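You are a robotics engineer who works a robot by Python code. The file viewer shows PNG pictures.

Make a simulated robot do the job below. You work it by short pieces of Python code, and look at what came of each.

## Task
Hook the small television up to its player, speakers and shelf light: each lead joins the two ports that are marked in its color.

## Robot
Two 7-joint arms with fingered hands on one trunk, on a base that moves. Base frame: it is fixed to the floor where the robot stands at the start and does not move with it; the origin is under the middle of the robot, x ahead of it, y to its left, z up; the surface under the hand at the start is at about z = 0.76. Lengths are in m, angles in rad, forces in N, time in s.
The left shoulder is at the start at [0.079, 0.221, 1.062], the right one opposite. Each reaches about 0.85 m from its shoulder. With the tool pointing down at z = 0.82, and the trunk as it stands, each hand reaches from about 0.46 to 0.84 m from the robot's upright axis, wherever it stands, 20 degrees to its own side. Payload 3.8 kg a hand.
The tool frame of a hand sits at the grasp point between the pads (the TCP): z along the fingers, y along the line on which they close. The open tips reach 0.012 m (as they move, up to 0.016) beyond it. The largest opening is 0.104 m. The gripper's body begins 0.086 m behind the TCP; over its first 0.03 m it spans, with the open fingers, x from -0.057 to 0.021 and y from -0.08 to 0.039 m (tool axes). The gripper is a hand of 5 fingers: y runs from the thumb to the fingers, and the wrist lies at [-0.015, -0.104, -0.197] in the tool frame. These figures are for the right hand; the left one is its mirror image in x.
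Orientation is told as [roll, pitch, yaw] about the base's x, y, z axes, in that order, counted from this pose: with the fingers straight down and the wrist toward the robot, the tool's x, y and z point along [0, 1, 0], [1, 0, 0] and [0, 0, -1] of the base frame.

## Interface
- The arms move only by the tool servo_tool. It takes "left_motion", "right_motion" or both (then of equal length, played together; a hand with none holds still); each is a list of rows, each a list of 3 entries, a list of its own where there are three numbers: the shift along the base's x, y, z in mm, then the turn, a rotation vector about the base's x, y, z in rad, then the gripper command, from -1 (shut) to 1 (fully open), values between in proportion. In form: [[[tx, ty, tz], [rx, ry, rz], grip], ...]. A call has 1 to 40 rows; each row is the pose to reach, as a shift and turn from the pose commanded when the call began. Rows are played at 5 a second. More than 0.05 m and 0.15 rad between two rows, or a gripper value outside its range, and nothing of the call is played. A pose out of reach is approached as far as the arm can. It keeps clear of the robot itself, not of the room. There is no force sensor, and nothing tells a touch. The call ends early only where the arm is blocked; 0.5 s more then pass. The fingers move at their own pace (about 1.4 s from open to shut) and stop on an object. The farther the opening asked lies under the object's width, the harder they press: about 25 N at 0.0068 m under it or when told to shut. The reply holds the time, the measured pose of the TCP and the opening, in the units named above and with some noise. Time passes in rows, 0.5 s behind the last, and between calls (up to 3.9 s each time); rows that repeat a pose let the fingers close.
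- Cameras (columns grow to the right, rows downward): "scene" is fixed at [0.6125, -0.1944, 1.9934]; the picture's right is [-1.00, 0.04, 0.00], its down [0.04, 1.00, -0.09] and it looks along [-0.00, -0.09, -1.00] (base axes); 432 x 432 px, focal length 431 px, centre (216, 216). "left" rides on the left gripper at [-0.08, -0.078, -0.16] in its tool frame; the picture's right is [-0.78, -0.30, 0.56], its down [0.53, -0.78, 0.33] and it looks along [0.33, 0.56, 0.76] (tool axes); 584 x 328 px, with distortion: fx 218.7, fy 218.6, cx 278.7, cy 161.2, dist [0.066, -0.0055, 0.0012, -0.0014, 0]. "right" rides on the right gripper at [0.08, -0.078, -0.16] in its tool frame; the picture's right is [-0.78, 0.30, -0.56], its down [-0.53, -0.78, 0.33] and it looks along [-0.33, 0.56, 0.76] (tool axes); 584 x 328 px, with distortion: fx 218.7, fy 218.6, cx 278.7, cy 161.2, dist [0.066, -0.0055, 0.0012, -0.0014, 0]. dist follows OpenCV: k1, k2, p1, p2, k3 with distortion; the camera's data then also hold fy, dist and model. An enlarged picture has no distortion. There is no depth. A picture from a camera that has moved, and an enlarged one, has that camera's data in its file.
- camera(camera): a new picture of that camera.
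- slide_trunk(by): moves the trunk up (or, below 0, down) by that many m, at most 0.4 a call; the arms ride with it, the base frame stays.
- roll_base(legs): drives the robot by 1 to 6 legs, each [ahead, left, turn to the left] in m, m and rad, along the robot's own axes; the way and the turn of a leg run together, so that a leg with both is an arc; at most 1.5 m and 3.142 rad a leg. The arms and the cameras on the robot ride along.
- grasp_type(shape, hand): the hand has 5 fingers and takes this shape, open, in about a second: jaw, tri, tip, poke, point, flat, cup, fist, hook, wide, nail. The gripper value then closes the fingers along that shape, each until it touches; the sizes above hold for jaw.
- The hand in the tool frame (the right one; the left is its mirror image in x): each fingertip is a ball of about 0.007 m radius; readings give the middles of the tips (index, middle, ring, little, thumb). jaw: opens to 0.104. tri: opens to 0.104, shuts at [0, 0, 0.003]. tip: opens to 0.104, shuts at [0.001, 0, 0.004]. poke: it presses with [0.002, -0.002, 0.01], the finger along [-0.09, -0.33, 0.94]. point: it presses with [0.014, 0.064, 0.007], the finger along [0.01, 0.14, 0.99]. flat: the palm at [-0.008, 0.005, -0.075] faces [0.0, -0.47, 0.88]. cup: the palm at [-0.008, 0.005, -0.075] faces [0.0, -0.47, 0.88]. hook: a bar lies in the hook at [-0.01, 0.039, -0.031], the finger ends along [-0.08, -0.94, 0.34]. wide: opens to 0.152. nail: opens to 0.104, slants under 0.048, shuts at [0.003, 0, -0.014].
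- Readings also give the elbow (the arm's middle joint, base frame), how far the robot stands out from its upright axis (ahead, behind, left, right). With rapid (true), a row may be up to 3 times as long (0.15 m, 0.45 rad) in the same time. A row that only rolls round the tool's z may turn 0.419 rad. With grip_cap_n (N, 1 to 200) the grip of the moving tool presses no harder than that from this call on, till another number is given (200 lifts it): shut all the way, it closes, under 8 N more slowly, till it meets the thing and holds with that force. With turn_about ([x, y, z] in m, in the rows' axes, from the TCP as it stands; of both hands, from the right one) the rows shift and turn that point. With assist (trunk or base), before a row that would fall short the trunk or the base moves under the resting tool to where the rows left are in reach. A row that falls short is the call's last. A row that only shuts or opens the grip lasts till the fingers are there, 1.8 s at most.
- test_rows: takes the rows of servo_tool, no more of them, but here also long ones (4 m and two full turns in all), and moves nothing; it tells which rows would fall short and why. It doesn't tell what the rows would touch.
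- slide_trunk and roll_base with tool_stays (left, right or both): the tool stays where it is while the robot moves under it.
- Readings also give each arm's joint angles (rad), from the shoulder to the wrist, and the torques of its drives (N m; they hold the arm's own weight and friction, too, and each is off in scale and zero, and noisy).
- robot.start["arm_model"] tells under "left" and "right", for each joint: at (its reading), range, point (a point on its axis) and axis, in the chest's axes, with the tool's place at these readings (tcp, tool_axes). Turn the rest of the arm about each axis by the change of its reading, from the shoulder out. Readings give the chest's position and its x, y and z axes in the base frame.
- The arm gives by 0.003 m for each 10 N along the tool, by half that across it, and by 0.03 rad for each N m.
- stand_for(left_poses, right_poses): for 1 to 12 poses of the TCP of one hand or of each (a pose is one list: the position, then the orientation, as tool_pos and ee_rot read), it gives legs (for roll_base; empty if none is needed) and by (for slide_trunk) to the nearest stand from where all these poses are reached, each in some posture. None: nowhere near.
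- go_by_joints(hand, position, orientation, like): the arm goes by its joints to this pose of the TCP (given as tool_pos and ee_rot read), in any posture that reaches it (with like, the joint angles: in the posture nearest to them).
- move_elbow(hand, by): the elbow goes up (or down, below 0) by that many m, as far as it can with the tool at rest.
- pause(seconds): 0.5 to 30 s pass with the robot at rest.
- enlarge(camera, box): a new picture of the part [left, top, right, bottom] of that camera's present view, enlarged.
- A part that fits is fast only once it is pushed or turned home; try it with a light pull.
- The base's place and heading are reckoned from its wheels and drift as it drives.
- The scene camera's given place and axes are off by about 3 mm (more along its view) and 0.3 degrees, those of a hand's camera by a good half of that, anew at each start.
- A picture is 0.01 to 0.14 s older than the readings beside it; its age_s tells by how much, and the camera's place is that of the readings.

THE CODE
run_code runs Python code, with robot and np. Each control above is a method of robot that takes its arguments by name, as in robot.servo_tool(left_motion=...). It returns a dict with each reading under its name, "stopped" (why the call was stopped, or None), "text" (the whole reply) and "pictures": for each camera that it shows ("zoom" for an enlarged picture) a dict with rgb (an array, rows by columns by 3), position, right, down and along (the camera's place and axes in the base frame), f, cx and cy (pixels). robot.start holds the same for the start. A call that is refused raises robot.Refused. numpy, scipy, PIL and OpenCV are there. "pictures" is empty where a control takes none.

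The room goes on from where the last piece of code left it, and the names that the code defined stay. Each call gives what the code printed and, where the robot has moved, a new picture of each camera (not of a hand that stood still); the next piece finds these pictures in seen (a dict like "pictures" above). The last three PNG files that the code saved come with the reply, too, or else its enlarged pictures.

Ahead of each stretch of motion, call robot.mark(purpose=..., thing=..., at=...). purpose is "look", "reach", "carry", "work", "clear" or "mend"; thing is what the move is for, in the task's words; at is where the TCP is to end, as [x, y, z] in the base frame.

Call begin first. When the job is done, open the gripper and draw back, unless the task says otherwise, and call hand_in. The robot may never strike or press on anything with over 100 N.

Request:
begin()

```text
The code runs in /workdir/runs/start0.
clock: 0.0
left_tool_pos: [0.5867, 0.0445, 1.1246]
left_ee_rot: [-0.001, -0.001, 0.0]
left_width: 0.1037
left_shape: jaw
left_fingertips: [[-0.0063, 0.0576, 0.0027], [0.0112, 0.0586, 0.0041], [0.0277, 0.0599, -0.0002], [0.0429, 0.0561, -0.02], [-0.0006, -0.0587, 0.0026]]
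left_joint angles: [1.824, 0.201, -0.75, 1.438, 0.778, -2.011, 0.778]
left_joint torques: [17.17, -0.23, 6.58, 1.21, -0.48, 0.78, -0.07]
left_elbow: [0.3694, 0.2586, 1.0868]
right_tool_pos: [0.434, -0.4406, 1.2182]
right_ee_rot: [-0.001, -0.001, 0.001]
right_width: 0.1038
right_shape: jaw
right_fingertips: [[0.0058, 0.0576, 0.0029], [-0.0111, 0.0587, 0.0047], [-0.0281, 0.0588, -0.0002], [-0.0429, 0.0571, -0.0191], [-0.0005, -0.0582, 0.0015]]
right_joint angles: [2.269, 1.251, -0.942, 1.506, 1.475, -2.011, 0.216]
right_joint torques: [8.19, -5.23, 4.3, 0.14, -0.05, 0.88, 0.05]
right_elbow: [0.1774, -0.4907, 1.1272]
trunk travel left (down, up): [-0.15, 0.306]
robot x, y, heading: [0.0017, 0.0003, -0.0]
stands out: [0.663, 0.316, 0.335, 0.554]
chest position: [0.0401, 0.0003, 1.0721]
chest axes: [[0.97, 0.0, -0.243], [0.0, 1.0, 0.0001], [0.243, -0.0001, 0.97]]
at 0 s; pictures: scene, right, left
```

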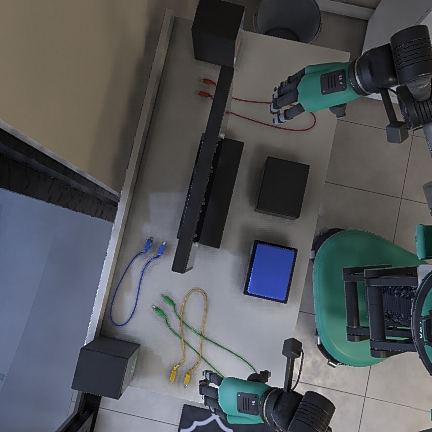

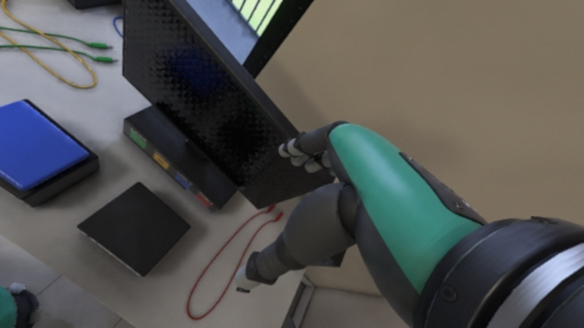

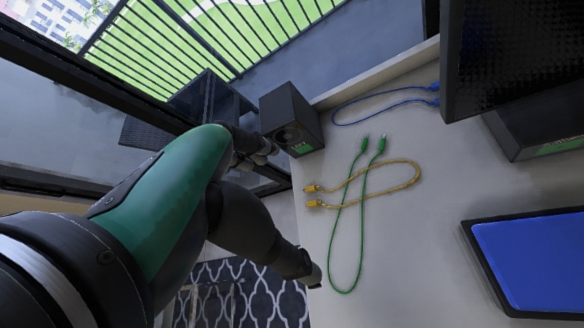

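```python
import json
from PIL import Image
s=robot.start
print(s.keys())
for k,v in s['pictures'].items():
    print(k,{a:(b if a!='rgb' else b.shape) for a,b in v.items()})
print(s['arm_model'])
def save(p,name,sc=1):
    im=Image.fromarray(np.asarray(p['rgb']).astype(np.uint8))
    if sc!=1: im=im.resize((int(im.width*sc),int(im.height*sc)),Image.LANCZOS)
    im.save(name)
r=robot.enlarge(camera='scene',box=[60,0,360,432])
print(r['text']); print({a:(b if a!='rgb' else b.shape) for a,b in r['pictures']['zoom'].items()})
save(r['pictures']['zoom'],'a.png',2)
save(s['pictures']['left'],'b.png',2)
save(s['pictures']['right'],'c.png',2)
```

```text
dict_keys(['stopped', 'text', 'clock', 'left_tool_pos', 'left_ee_rot', 'left_width', 'left_shape', 'left_fingertips', 'left_joint angles', 'left_joint torques', 'left_elbow', 'right_tool_pos', 'right_ee_rot', 'right_width', 'right_shape', 'right_fingertips', 'right_joint angles', 'right_joint torques', 'right_elbow', 'trunk travel left (down, up)', 'robot x, y, heading', 'stands out', 'chest position', 'chest axes', 'pictures', 'arm_model'])
scene {'position': array([ 0.6125, -0.1944,  1.9934]), 'right': array([-0.999,  0.044,  0.   ]), 'down': array([ 0.0439,  0.9952, -0.0875]), 'along': array([-0.0039, -0.0874, -0.9962]), 'f': 430.9, 'cx': 216.0, 'cy': 216.0, 'age_s': 0.04, 'rgb': (432, 432, 3)}
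right {'position': array([ 0.3558, -0.3612,  1.3792]), 'right': array([ 0.2956, -0.777 ,  0.5557]), 'down': array([-0.777 , -0.534 , -0.3333]), 'along': array([ 0.5557, -0.3333, -0.7616]), 'f': 218.7, 'cx': 278.7, 'cy': 161.2, 'fy': 218.6, 'dist': array([ 0.066 , -0.0055,  0.0012, -0.0014,  0.    ]), 'model': 'radial', 'age_s': 0.039, 'rgb': (328, 584, 3)}
left {'position': array([ 0.5108, -0.0357,  1.284 ]), 'right': array([-0.2965, -0.7763, -0.5563]), 'down': array([-0.7767,  0.535 , -0.3325]), 'along': array([ 0.5557,  0.3335, -0.7616]), 'f': 218.7, 'cx': 278.7, 'cy': 161.2, 'fy': 218.6, 'dist': array([ 0.066 , -0.0055,  0.0012, -0.0014,  0.    ]), 'model': 'radial', 'age_s': 0.023, 'rgb': (328, 584, 3)}
{'left': {'at': [1.82457, 0.20141, -0.75014, 1.43798, 0.77772, -2.0101, 0.77842], 'range': [[-1.15192, 2.96706], [-0.40143, 2.56563], [-2.56563, 2.56563], [0.03491, 2.51327], [-2.86234, 2.86234], [-2.00713, 2.00713], [-3.00197, 3.00197]], 'point': [[0.0396, 0.1522, 0.0002], [0.0396, 0.2212, 0.0002], [0.1227, 0.2387, 0.0217], [0.315, 0.2599, 0.0941], [0.3508, 0.2017, 0.179], [0.3673, 0.0599, 0.3504], [0.4101, 0.0599, 0.3159]], 'axis': [[0.0, -1.0, 0.0001], [-0.2514, 0.0001, 0.9679], [-0.9483, -0.2001, -0.2463], [0.313, -0.7169, -0.623], [-0.0742, 0.6355, -0.7685], [-0.4413, -0.712, -0.5461], [-0.7778, 0.0001, 0.6285]], 'slides': [False, False, False, False, False, False, False], 'tcp': [0.5166, 0.0449, 0.1845], 'tool_axes': [[0.0001, 1.0, 0.0], [0.97, 0.0, 0.243], [0.243, -0.0001, -0.97]]}, 'right': {'at': [2.26963, 1.2507, -0.943, 1.50709, 1.47428, -2.0101, 0.21572], 'range': [[-1.15192, 2.96706], [-0.40143, 2.56563], [-2.56563, 2.56563], [0.03491, 2.51327], [-2.86234, 2.86234], [-2.00713, 2.00713], [-3.00197, 3.00197]], 'point': [[0.0396, -0.152, 0.0002], [0.0396, -0.221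, 0.0002], [0.0607, -0.3041, 0.018], [0.1161, -0.4906, 0.0873], [0.1464, -0.4988, 0.1917], [0.1966, -0.4556, 0.4047], [0.2394, -0.4556, 0.3701]], 'axis': [[0.0, -1.0, 0.0001], [0.6436, -0.0001, -0.7654], [0.2408, -0.9492, 0.2026], [-0.9476, -0.1848, 0.2606], [0.2248, 0.1937, 0.9549], [0.1345, -0.9768, 0.1665], [0.7778, 0.0, -0.6285]], 'slides': [False, False, False, False, False, False, False], 'tcp': [0.3458, -0.4406, 0.2387], 'tool_axes': [[-0.0001, 1.0, 0.0], [0.97, 0.0001, 0.243], [0.243, 0.0, -0.97]]}}
1.00 times; it has an f, cx and cy of its own
{'position': array([ 0.6125, -0.1944,  1.9934]), 'right': array([-0.999,  0.044,  0.   ]), 'down': array([ 0.0439,  0.9952, -0.0875]), 'along': array([-0.0039, -0.0874, -0.9962]), 'f': 430.9, 'cx': 216.0, 'cy': 216.0, 'age_s': 0.04, 'rgb': (432, 432, 3)}
at 0 s; pictures: a.png, b.png, c.png
```

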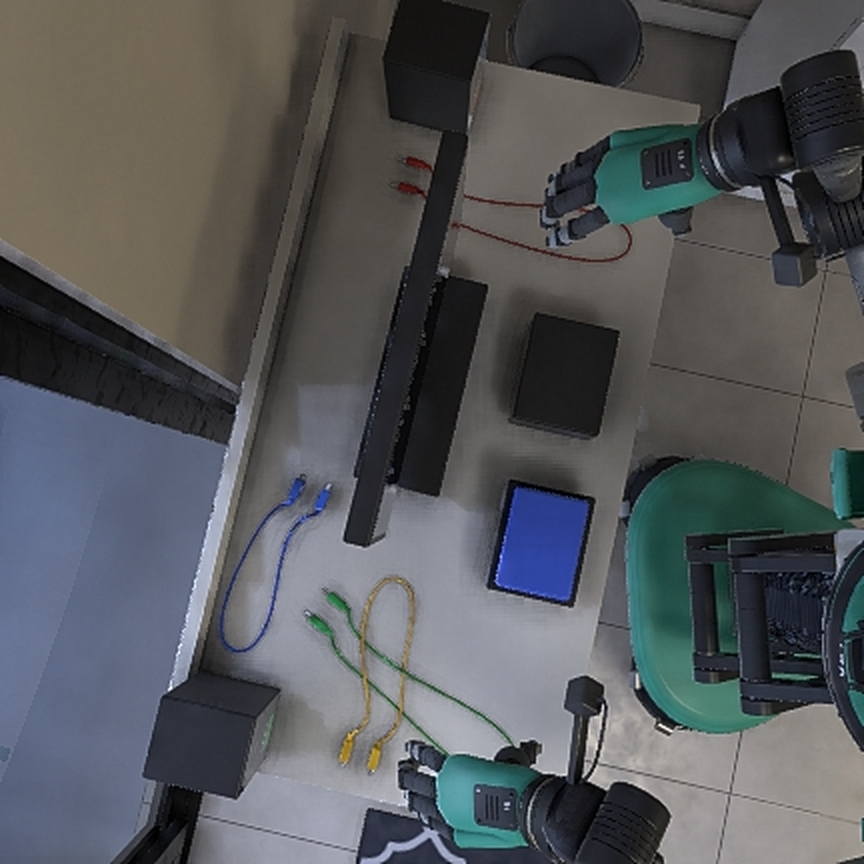

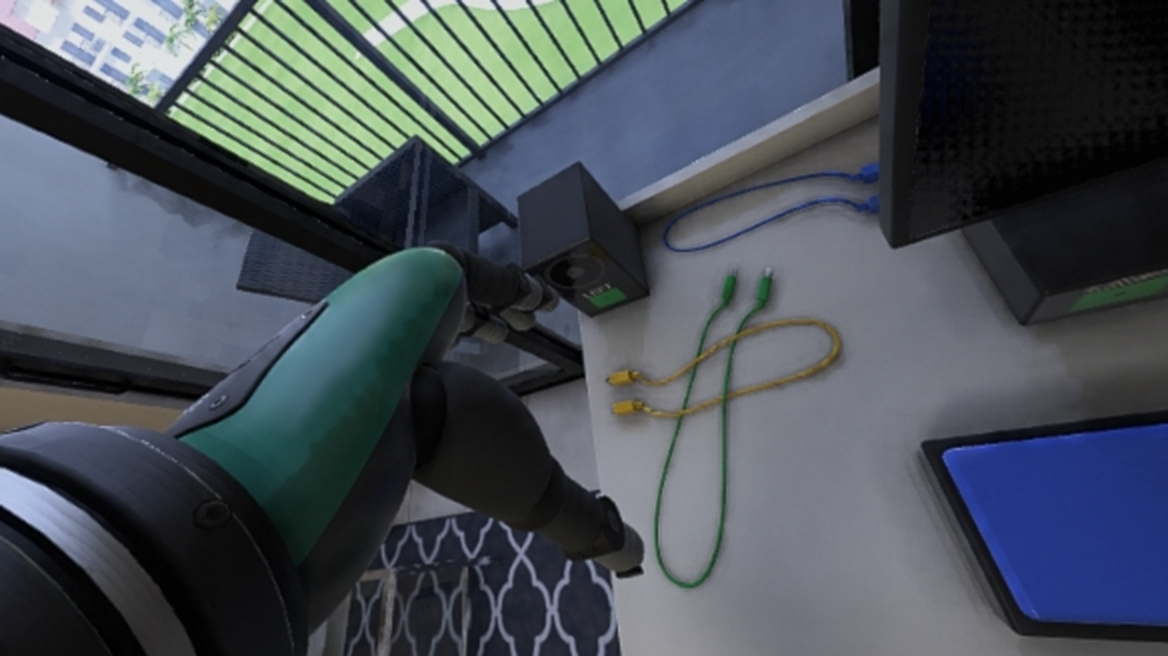

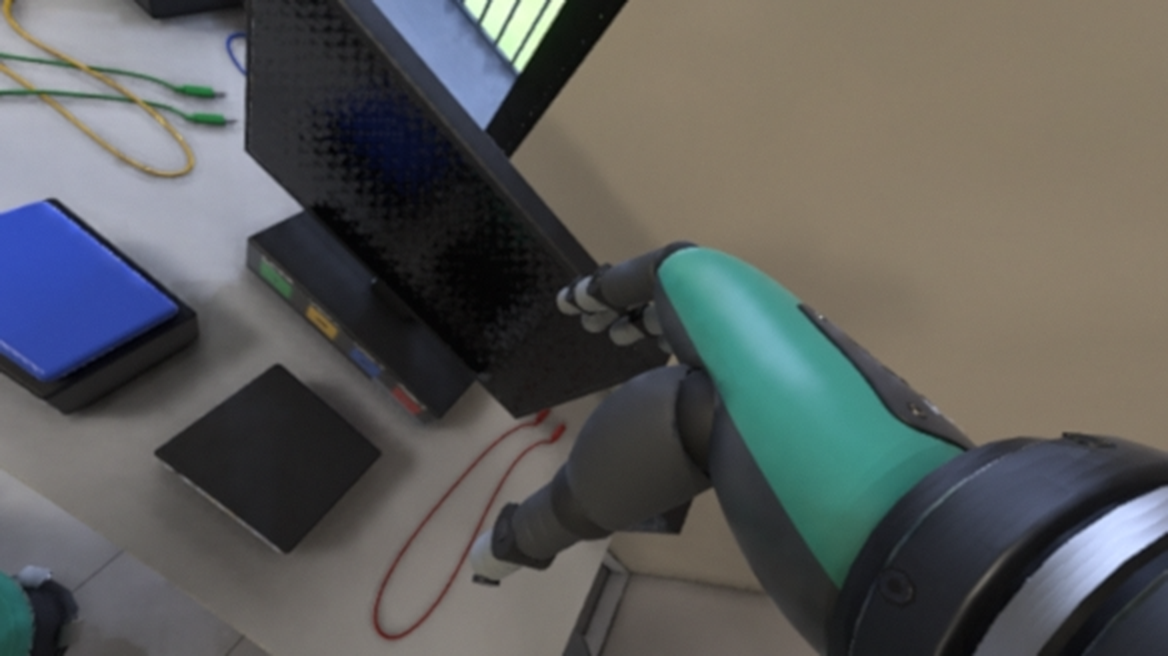

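```python
Z={}
def zoom(cam,box,name,sc=1):
    r=robot.enlarge(camera=cam,box=box)
    p=r['pictures']['zoom']; Z[name]=p
    print(name,r['text'],p['rgb'].shape,p['f'],p['cx'],p['cy'])
    save(p,name+'.png',sc); return p
zoom('right',[115,110,235,220],'r_tv',2)
zoom('left',[250,70,340,170],'l_spk',2)
zoom('right',[0,90,210,290],'r_boxes',2)
```

```text
r_tv 3.00 times; it has an f, cx and cy of its own (327, 584, 3) 655.2 593.4 152.5
l_spk 3.30 times; it has an f, cx and cy of its own (327, 584, 3) 721.5 238.5 298.1
r_boxes 1.67 times; it has an f, cx and cy of its own (327, 584, 3) 366.2 484.7 117.7
at 0 s; pictures: r_tv.png, l_spk.png, r_boxes.png
```

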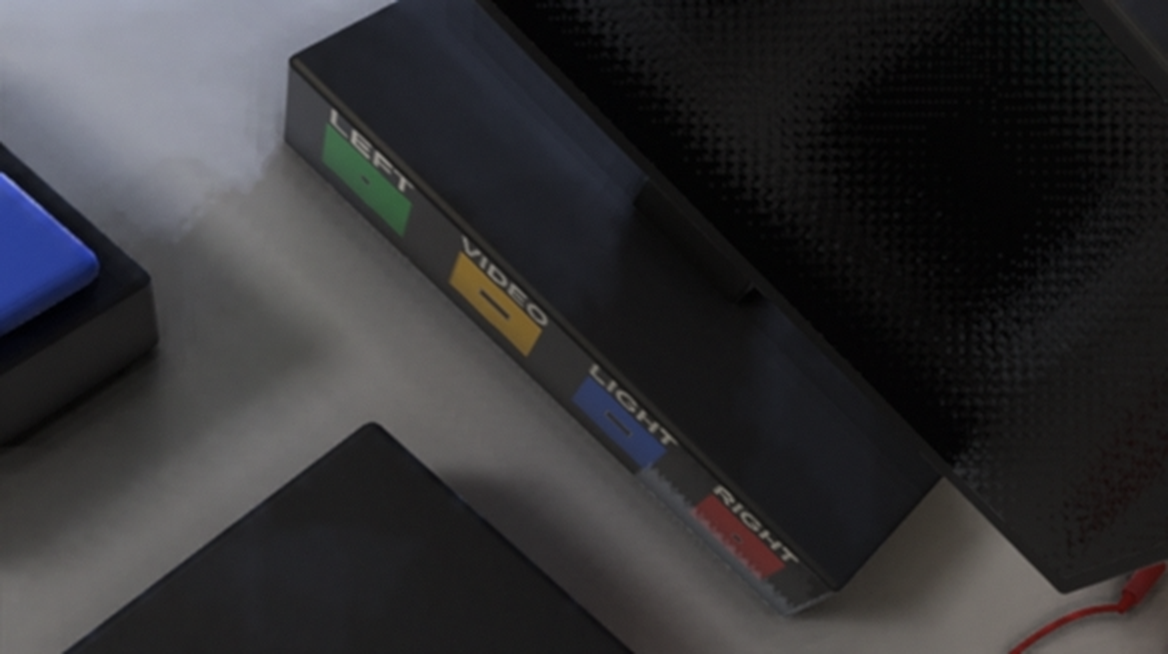

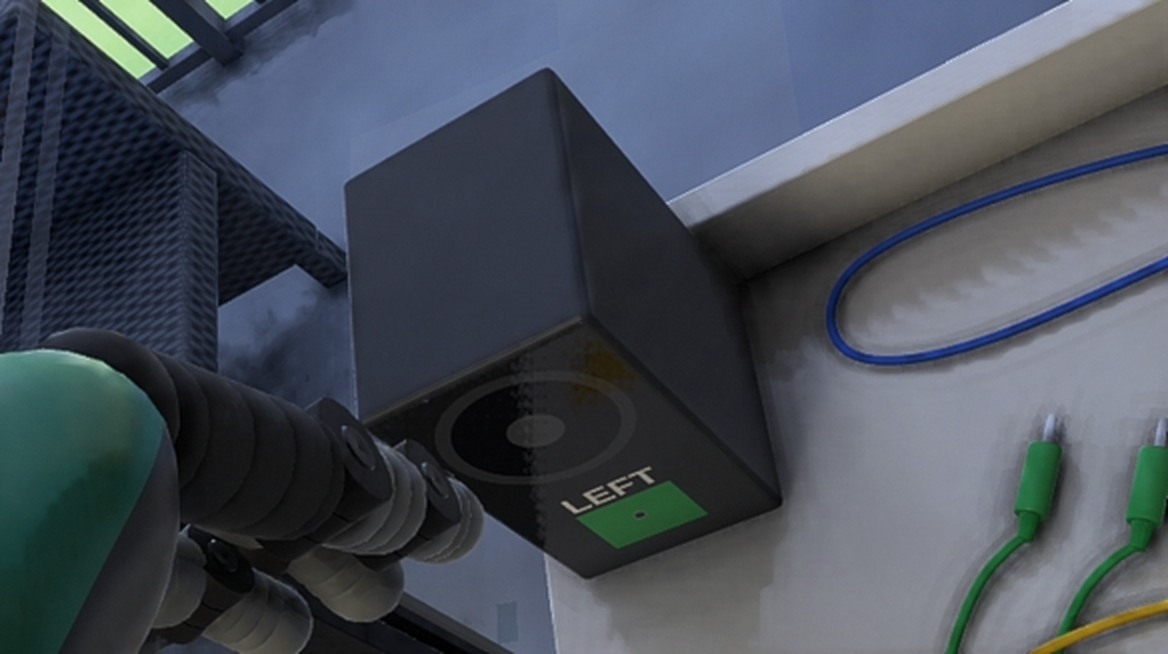

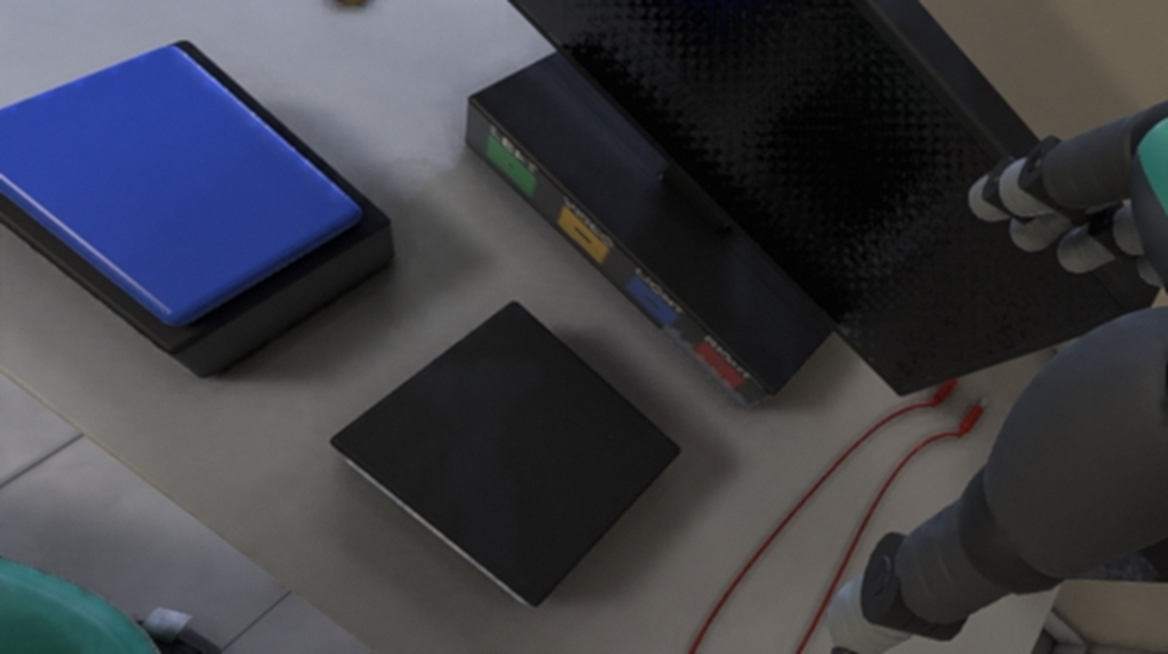

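```python
zoom('scene',[225,140,325,240],'s_b1',2)
zoom('scene',[220,220,320,320],'s_b2',2)
zoom('scene',[180,0,290,110],'s_rs',2)
```

```text
s_b1 4.32 times; it has an f, cx and cy of its own (432, 432, 3) 1861.6 -38.9 328.3
s_b2 4.32 times; it has an f, cx and cy of its own (432, 432, 3) 1861.6 -17.3 -17.3
s_rs 3.93 times; it has an f, cx and cy of its own (432, 432, 3) 1692.4 141.4 848.3
at 0 s; pictures: s_b1.png, s_b2.png, s_rs.png
```

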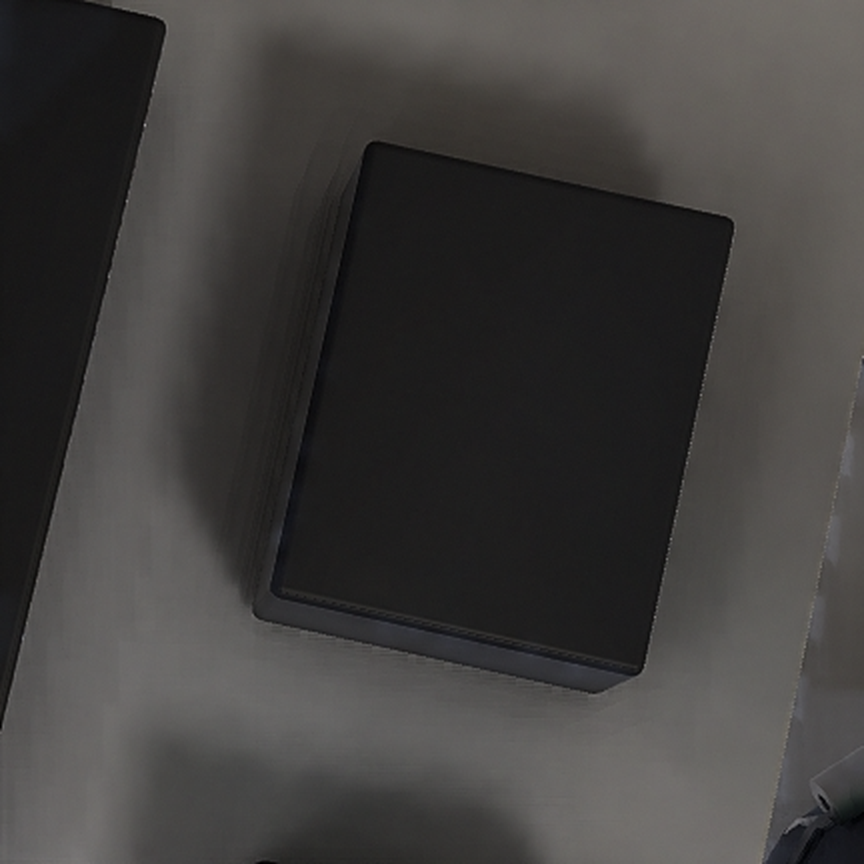

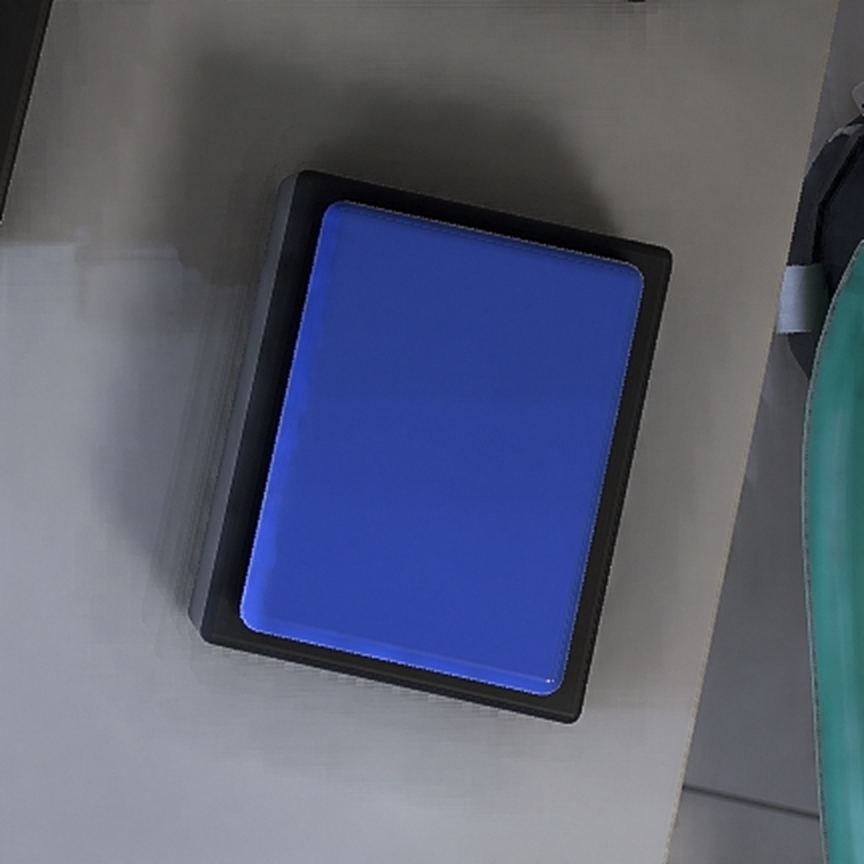

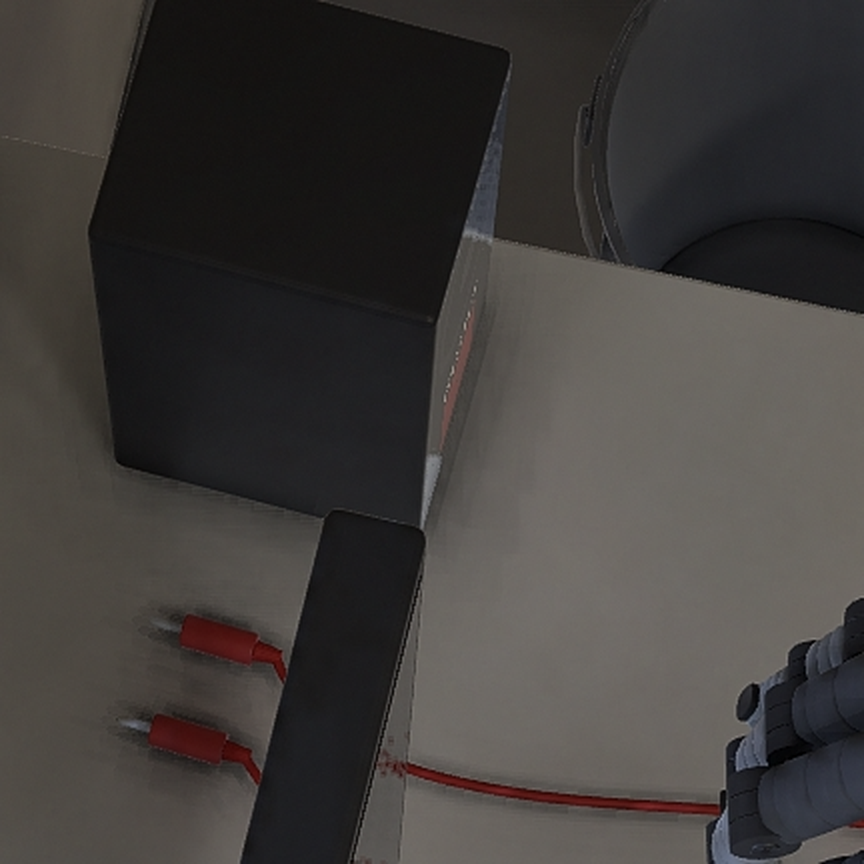

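```python
zoom('scene',[120,220,192,292],'s_blue',2)
zoom('scene',[140,280,212,352],'s_green',2)
zoom('scene',[150,330,222,402],'s_yel',2)
```

```text
s_blue 6.00 times; it has an f, cx and cy of its own (432, 432, 3) 2585.6 576.0 -24.0
s_green 6.00 times; it has an f, cx and cy of its own (432, 432, 3) 2585.6 456.0 -384.0
s_yel 6.00 times; it has an f, cx and cy of its own (432, 432, 3) 2585.6 396.0 -684.0
at 0 s; pictures: s_blue.png, s_green.png, s_yel.png
```

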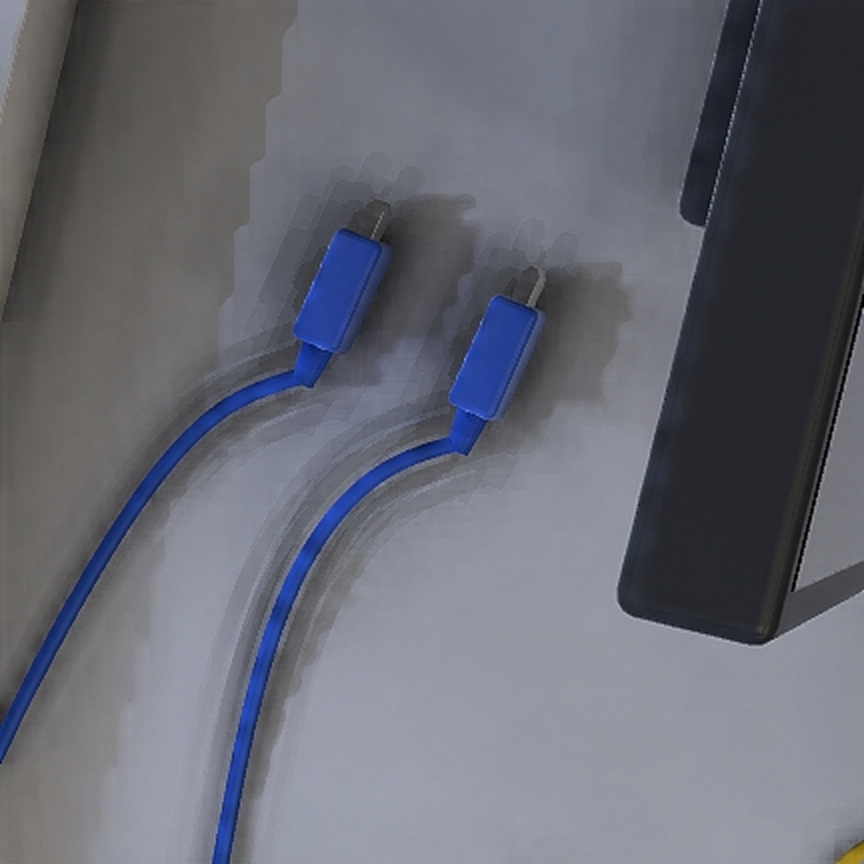

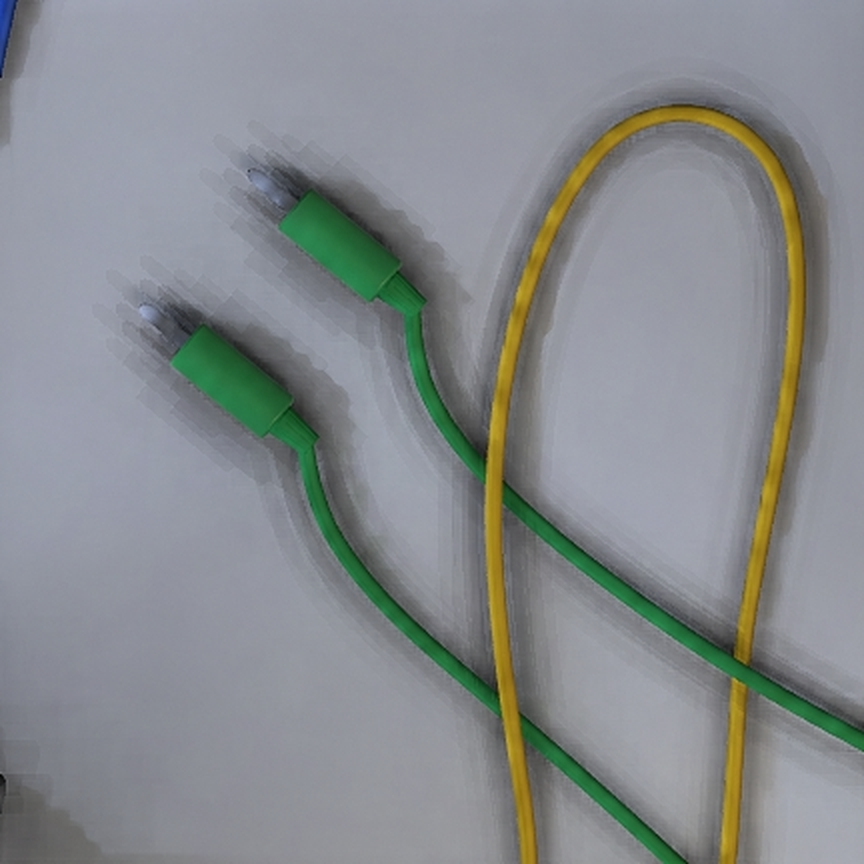

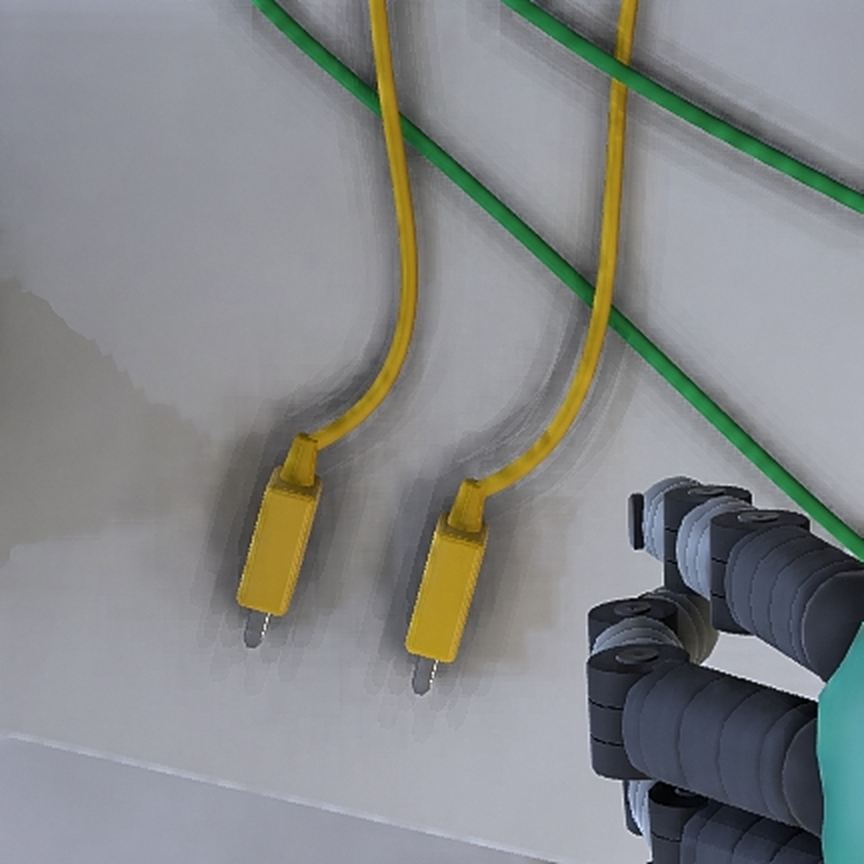

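```python
zoom('left',[290,170,370,220],'l_yel',2)
zoom('left',[340,120,430,220],'l_green',2)
zoom('left',[390,70,460,115],'l_blue',2)
```

```text
l_yel 6.57 times; it has an f, cx and cy of its own (327, 584, 3) 1437.1 -42.5 -57.1
l_green 3.30 times; it has an f, cx and cy of its own (327, 584, 3) 721.5 -51.5 135.1
l_blue 7.35 times; it has an f, cx and cy of its own (327, 584, 3) 1606.6 -749.3 655.1
at 0 s; pictures: l_yel.png, l_green.png, l_blue.png
```

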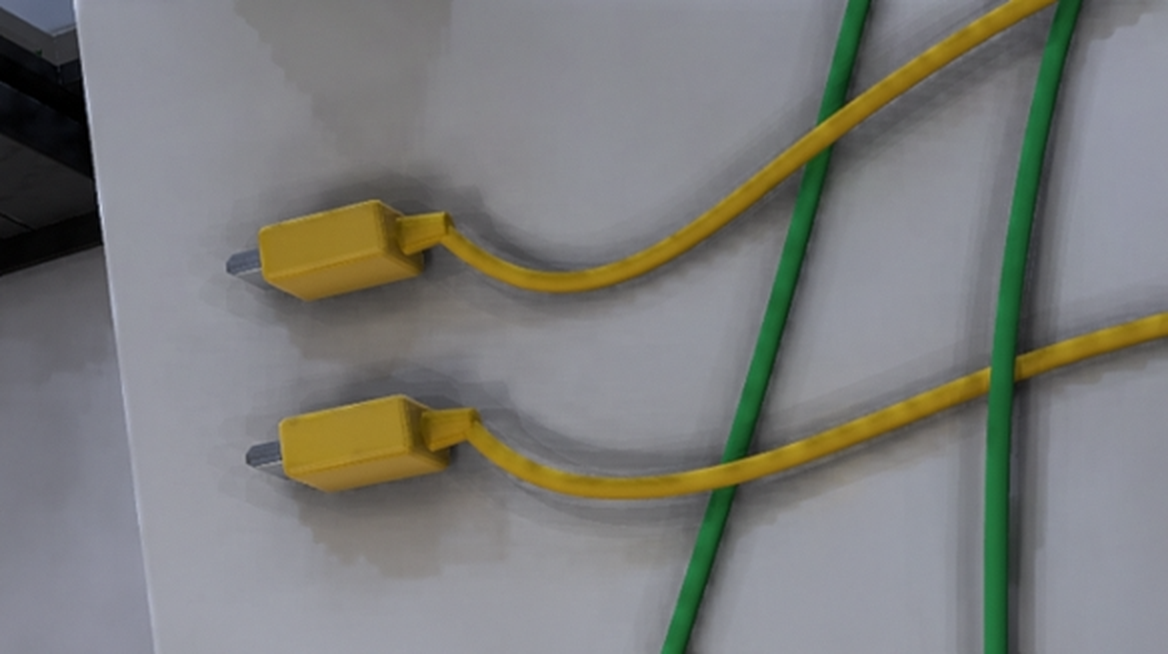

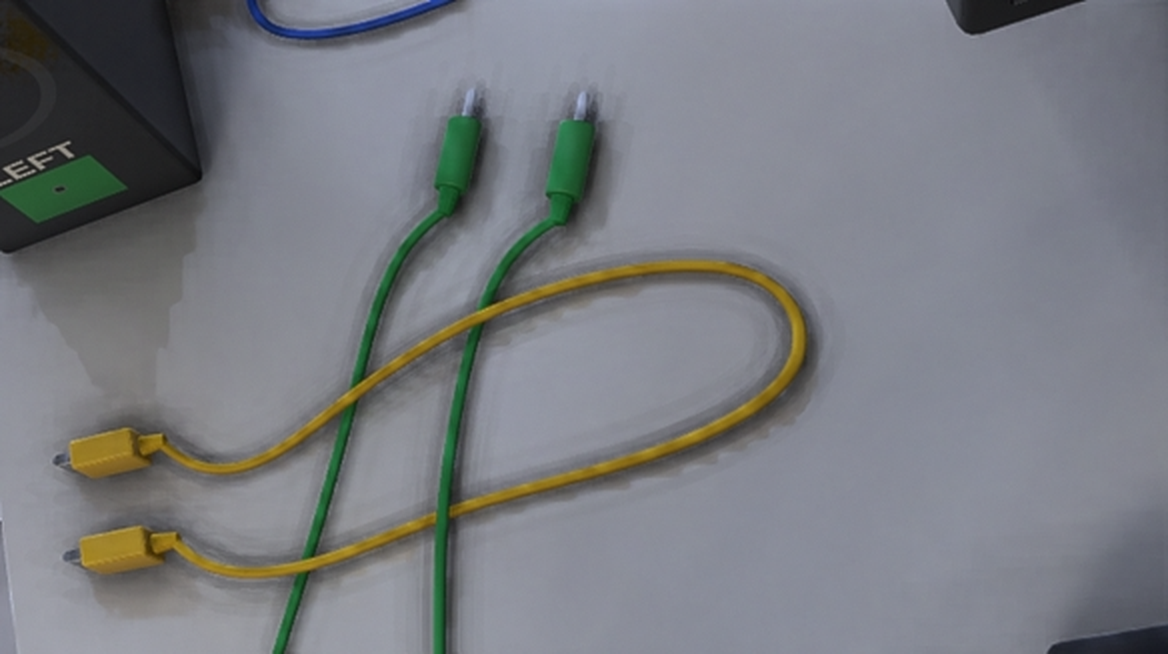

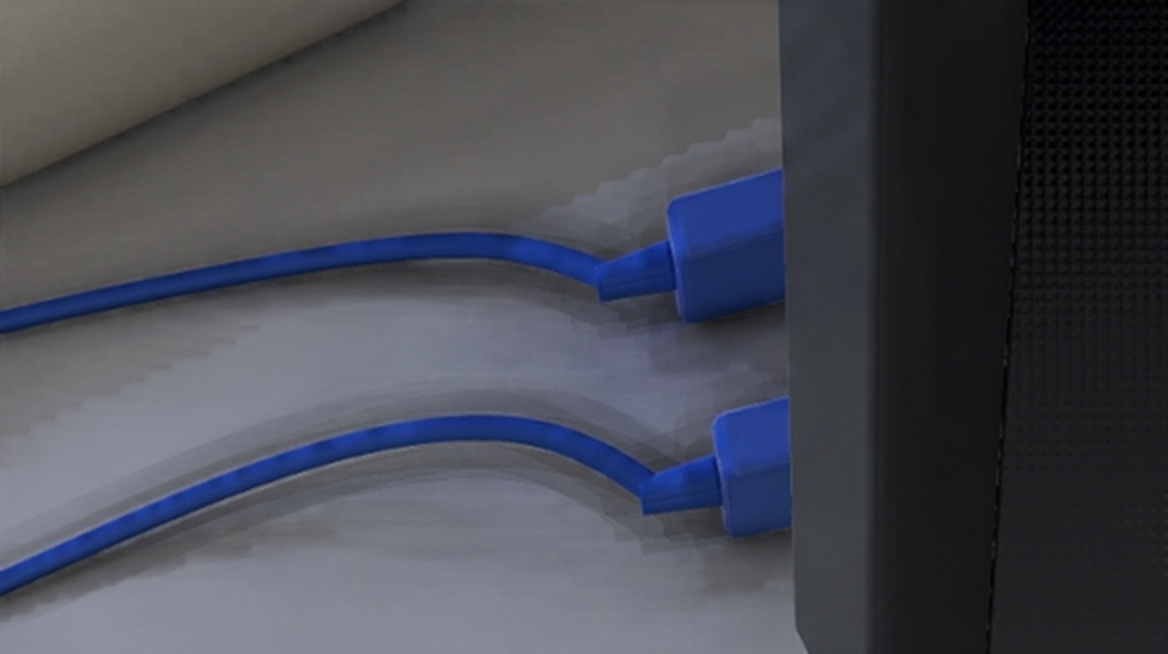

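```python
zoom('right',[70,215,160,285],'r_b1',2)
zoom('right',[0,150,100,215],'r_b2',2)
zoom('left',[450,190,584,328],'l_b2',2)
```

```text
r_b1 4.79 times; it has an f, cx and cy of its own (327, 584, 3) 1047.3 1037.8 -243.2
r_b2 5.25 times; it has an f, cx and cy of its own (327, 584, 3) 1149.0 1415.5 57.2
l_b2 2.51 times; it has an f, cx and cy of its own (327, 584, 3) 547.9 -141.7 -65.3
at 0 s; pictures: r_b1.png, r_b2.png, l_b2.png
```

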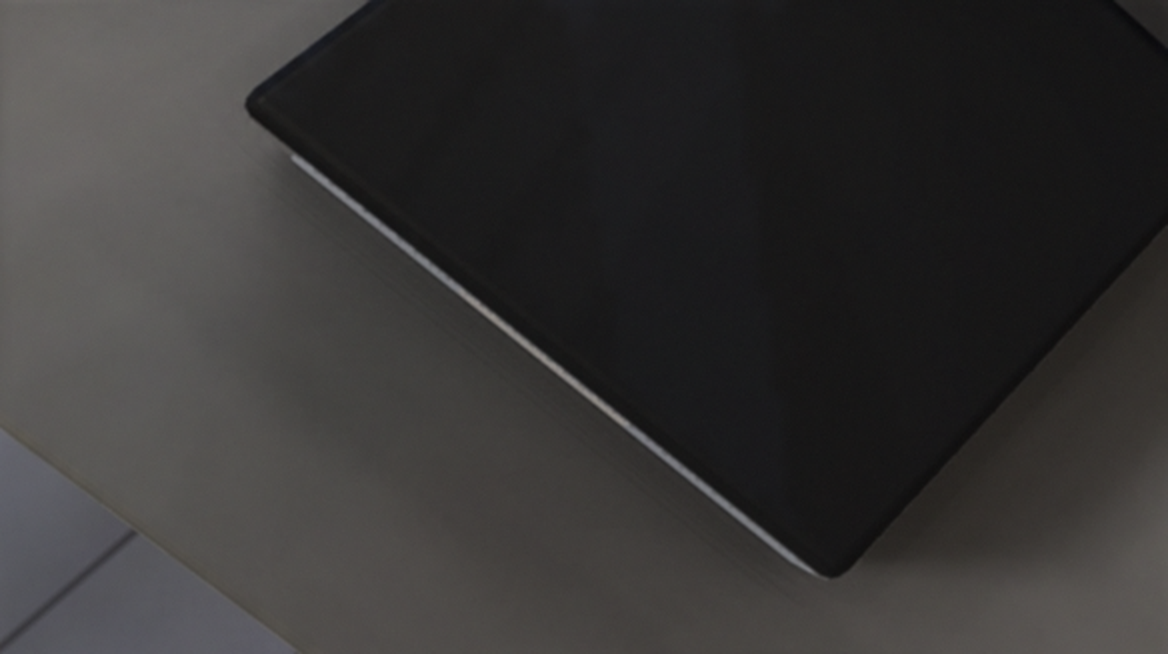

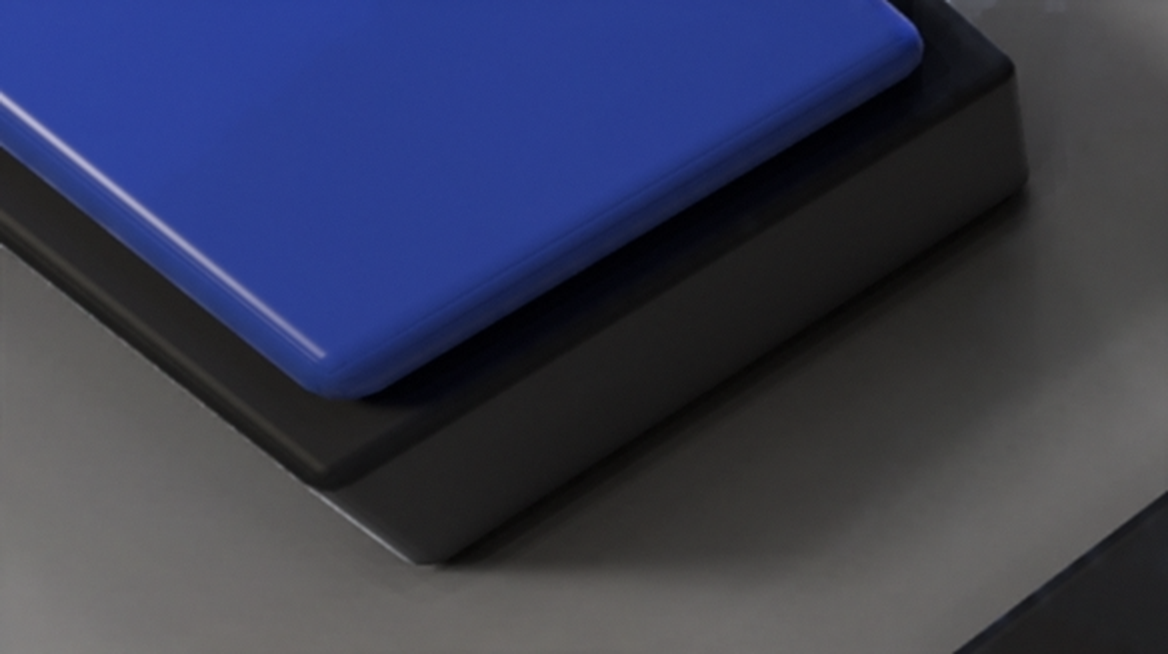

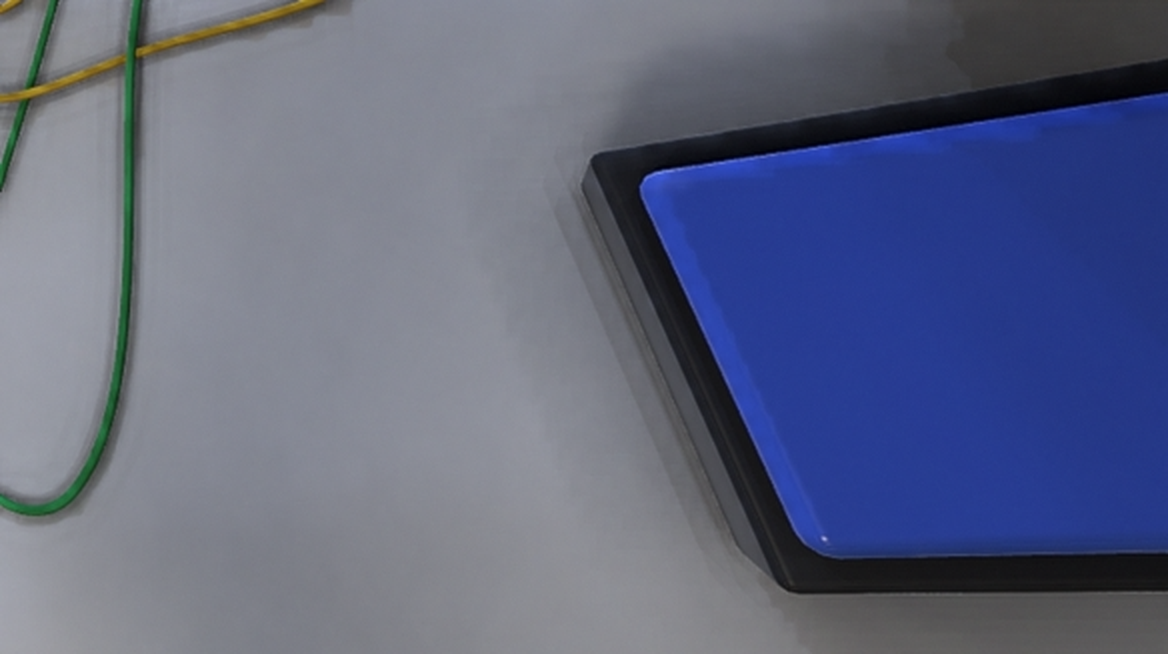

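```python
import cv2
from scipy.spatial.transform import Rotation as Rot
np.set_printoptions(precision=4,suppress=True,linewidth=160)
def ray(p,u,v,sc=1):
    # (u,v) in picture scaled by sc
    u=(u+0.5)/sc-0.5 if False else u/sc; v=v/sc
    if 'dist' in p and p['dist'] is not None and np.any(p['dist']):
        K=np.array([[p['f'],0,p['cx']],[0,p.get('fy',p['f']),p['cy']],[0,0,1]])
        x,y=cv2.undistortPoints(np.array([[[u,v]]],float),K,np.array(p['dist'],float))[0,0]
    else:
        x=(u-p['cx'])/p['f']; y=(v-p['cy'])/p.get('fy',p['f'])
    d=x*np.array(p['right'])+y*np.array(p['down'])+np.array(p['along'])
    return np.array(p['position'],float),d/np.linalg.norm(d)
def onz(p,u,v,z,sc=1):
    o,d=ray(p,u,v,sc); return o+d*(z-o[2])/d[2]
def onplane(p,u,v,P,n,sc=1):
    o,d=ray(p,u,v,sc); return o+d*np.dot(np.array(P)-o,n)/np.dot(d,n)
def tri(*rays):
    A=np.zeros((3,3));b=np.zeros(3)
    for o,d in rays:
        M=np.eye(3)-np.outer(d,d);A+=M;b+=M@o
    x=np.linalg.solve(A,b)
    return x,[round(1000*float(np.linalg.norm(np.cross(x-o,d))),1) for o,d in rays]
def proj(p,X,sc=1):
    X=np.atleast_2d(X)-np.array(p['position'])
    c=np.stack([X@p['right'],X@p['down'],X@p['along']],1)
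    if 'dist' in p and p['dist'] is not None and np.any(p['dist']):
        K=np.array([[p['f'],0,p['cx']],[0,p.get('fy',p['f']),p['cy']],[0,0,1]])
        uv=cv2.projectPoints(c,np.zeros(3),np.zeros(3),K,np.array(p['dist'],float))[0][:,0]
    else:
        uv=np.stack([c[:,0]/c[:,2]*p['f']+p['cx'],c[:,1]/c[:,2]*p.get('fy',p['f'])+p['cy']],1)
    return uv*sc
R2=lambda n,u,v: ray(Z[n],u,v,2)
print('green tips',tri(R2('s_green',143,306),R2('l_green',472,89)),tri(R2('s_green',251,172),R2('l_green',583,92)))
print('green backs',tri(R2('s_green',310,445),R2('l_green',446,212)),tri(R2('s_green',420,308),R2('l_green',560,222)))
print('yel backs',tri(R2('s_yel',308,437),R2('l_yel',447,224)),tri(R2('s_yel',473,484),R2('l_yel',475,420)))
print('cross',tri(R2('s_green',741,670),R2('l_green',443,516)), tri(R2('s_green',494,485),R2('l_green',484,315)))
print('blue backs',tri(R2('s_blue',305,383),R2('l_blue',600,282)),tri(R2('s_blue',461,450),R2('l_blue',643,497)))
print('blue box top corners',tri(R2('s_b2',671,250),R2('r_b2',322,480)),tri(R2('s_b2',300,172),R2('r_b2',1013,68)),tri(R2('s_b2',578,720),R2('l_b2',790,590)),tri(R2('s_b2',203,638),R2('l_b2',595,157)))
print('black box top',tri(R2('s_b1',642,672),R2('r_boxes',331,441)),tri(R2('s_b1',733,220),R2('r_boxes',535,604)),tri(R2('s_b1',370,144),R2('r_boxes',680,451)),tri(R2('s_b1',272,595),R2('r_boxes',514,302)))
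zoom('scene',[165,125,265,225],'s_tv1',2)
zoom('scene',[150,190,250,290],'s_tv2',2)
zoom('scene',[60,320,160,420],'s_ls',2)
```

```text
green tips (array([ 0.7965, -0.0592,  0.7809]), [0.5, 0.5]) (array([ 0.7707, -0.0883,  0.7818]), [0.9, 0.9])
green backs (array([ 0.7585, -0.0268,  0.7828]), [0.2, 0.2]) (array([ 0.7322, -0.0564,  0.7835]), [0.3, 0.3])
yel backs (array([0.7358, 0.1047, 0.7874]), [1.4, 1.4]) (array([0.6989, 0.1161, 0.7882]), [1.8, 1.8])
cross (array([0.6614, 0.0277, 0.7863]), [0.1, 0.1]) (array([ 0.7158, -0.0175,  0.7872]), [1.2, 1.2])
blue backs (array([ 0.8109, -0.2071,  0.7815]), [1.7, 1.7]) (array([ 0.7749, -0.1899,  0.7825]), [1.8, 1.8])
blue box top corners (array([ 0.396 , -0.1986,  0.8448]), [1.2, 1.2]) (array([ 0.5079, -0.2279,  0.8384]), [1.2, 1.2]) (array([ 0.4364, -0.0572,  0.8471]), [4.0, 4.0]) (array([ 0.547 , -0.0861,  0.8546]), [2.1, 2.1])
black box top (array([ 0.3866, -0.2821,  0.8433]), [1.9, 1.9]) (array([ 0.3512, -0.4194,  0.8555]), [0.5, 0.5]) (array([ 0.4603, -0.4517,  0.8415]), [0.9, 0.9]) (array([ 0.4987, -0.3116,  0.8371]), [1.5, 1.5])
s_tv1 4.32 times; it has an f, cx and cy of its own (432, 432, 3) 1861.6 220.3 393.1
s_tv2 4.32 times; it has an f, cx and cy of its own (432, 432, 3) 1861.6 285.1 112.3
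s_ls 4.32 times; it has an f, cx and cy of its own (432, 432, 3) 1861.6 673.9 -449.3
at 0 s; pictures: s_tv1.png, s_tv2.png, s_ls.png
```

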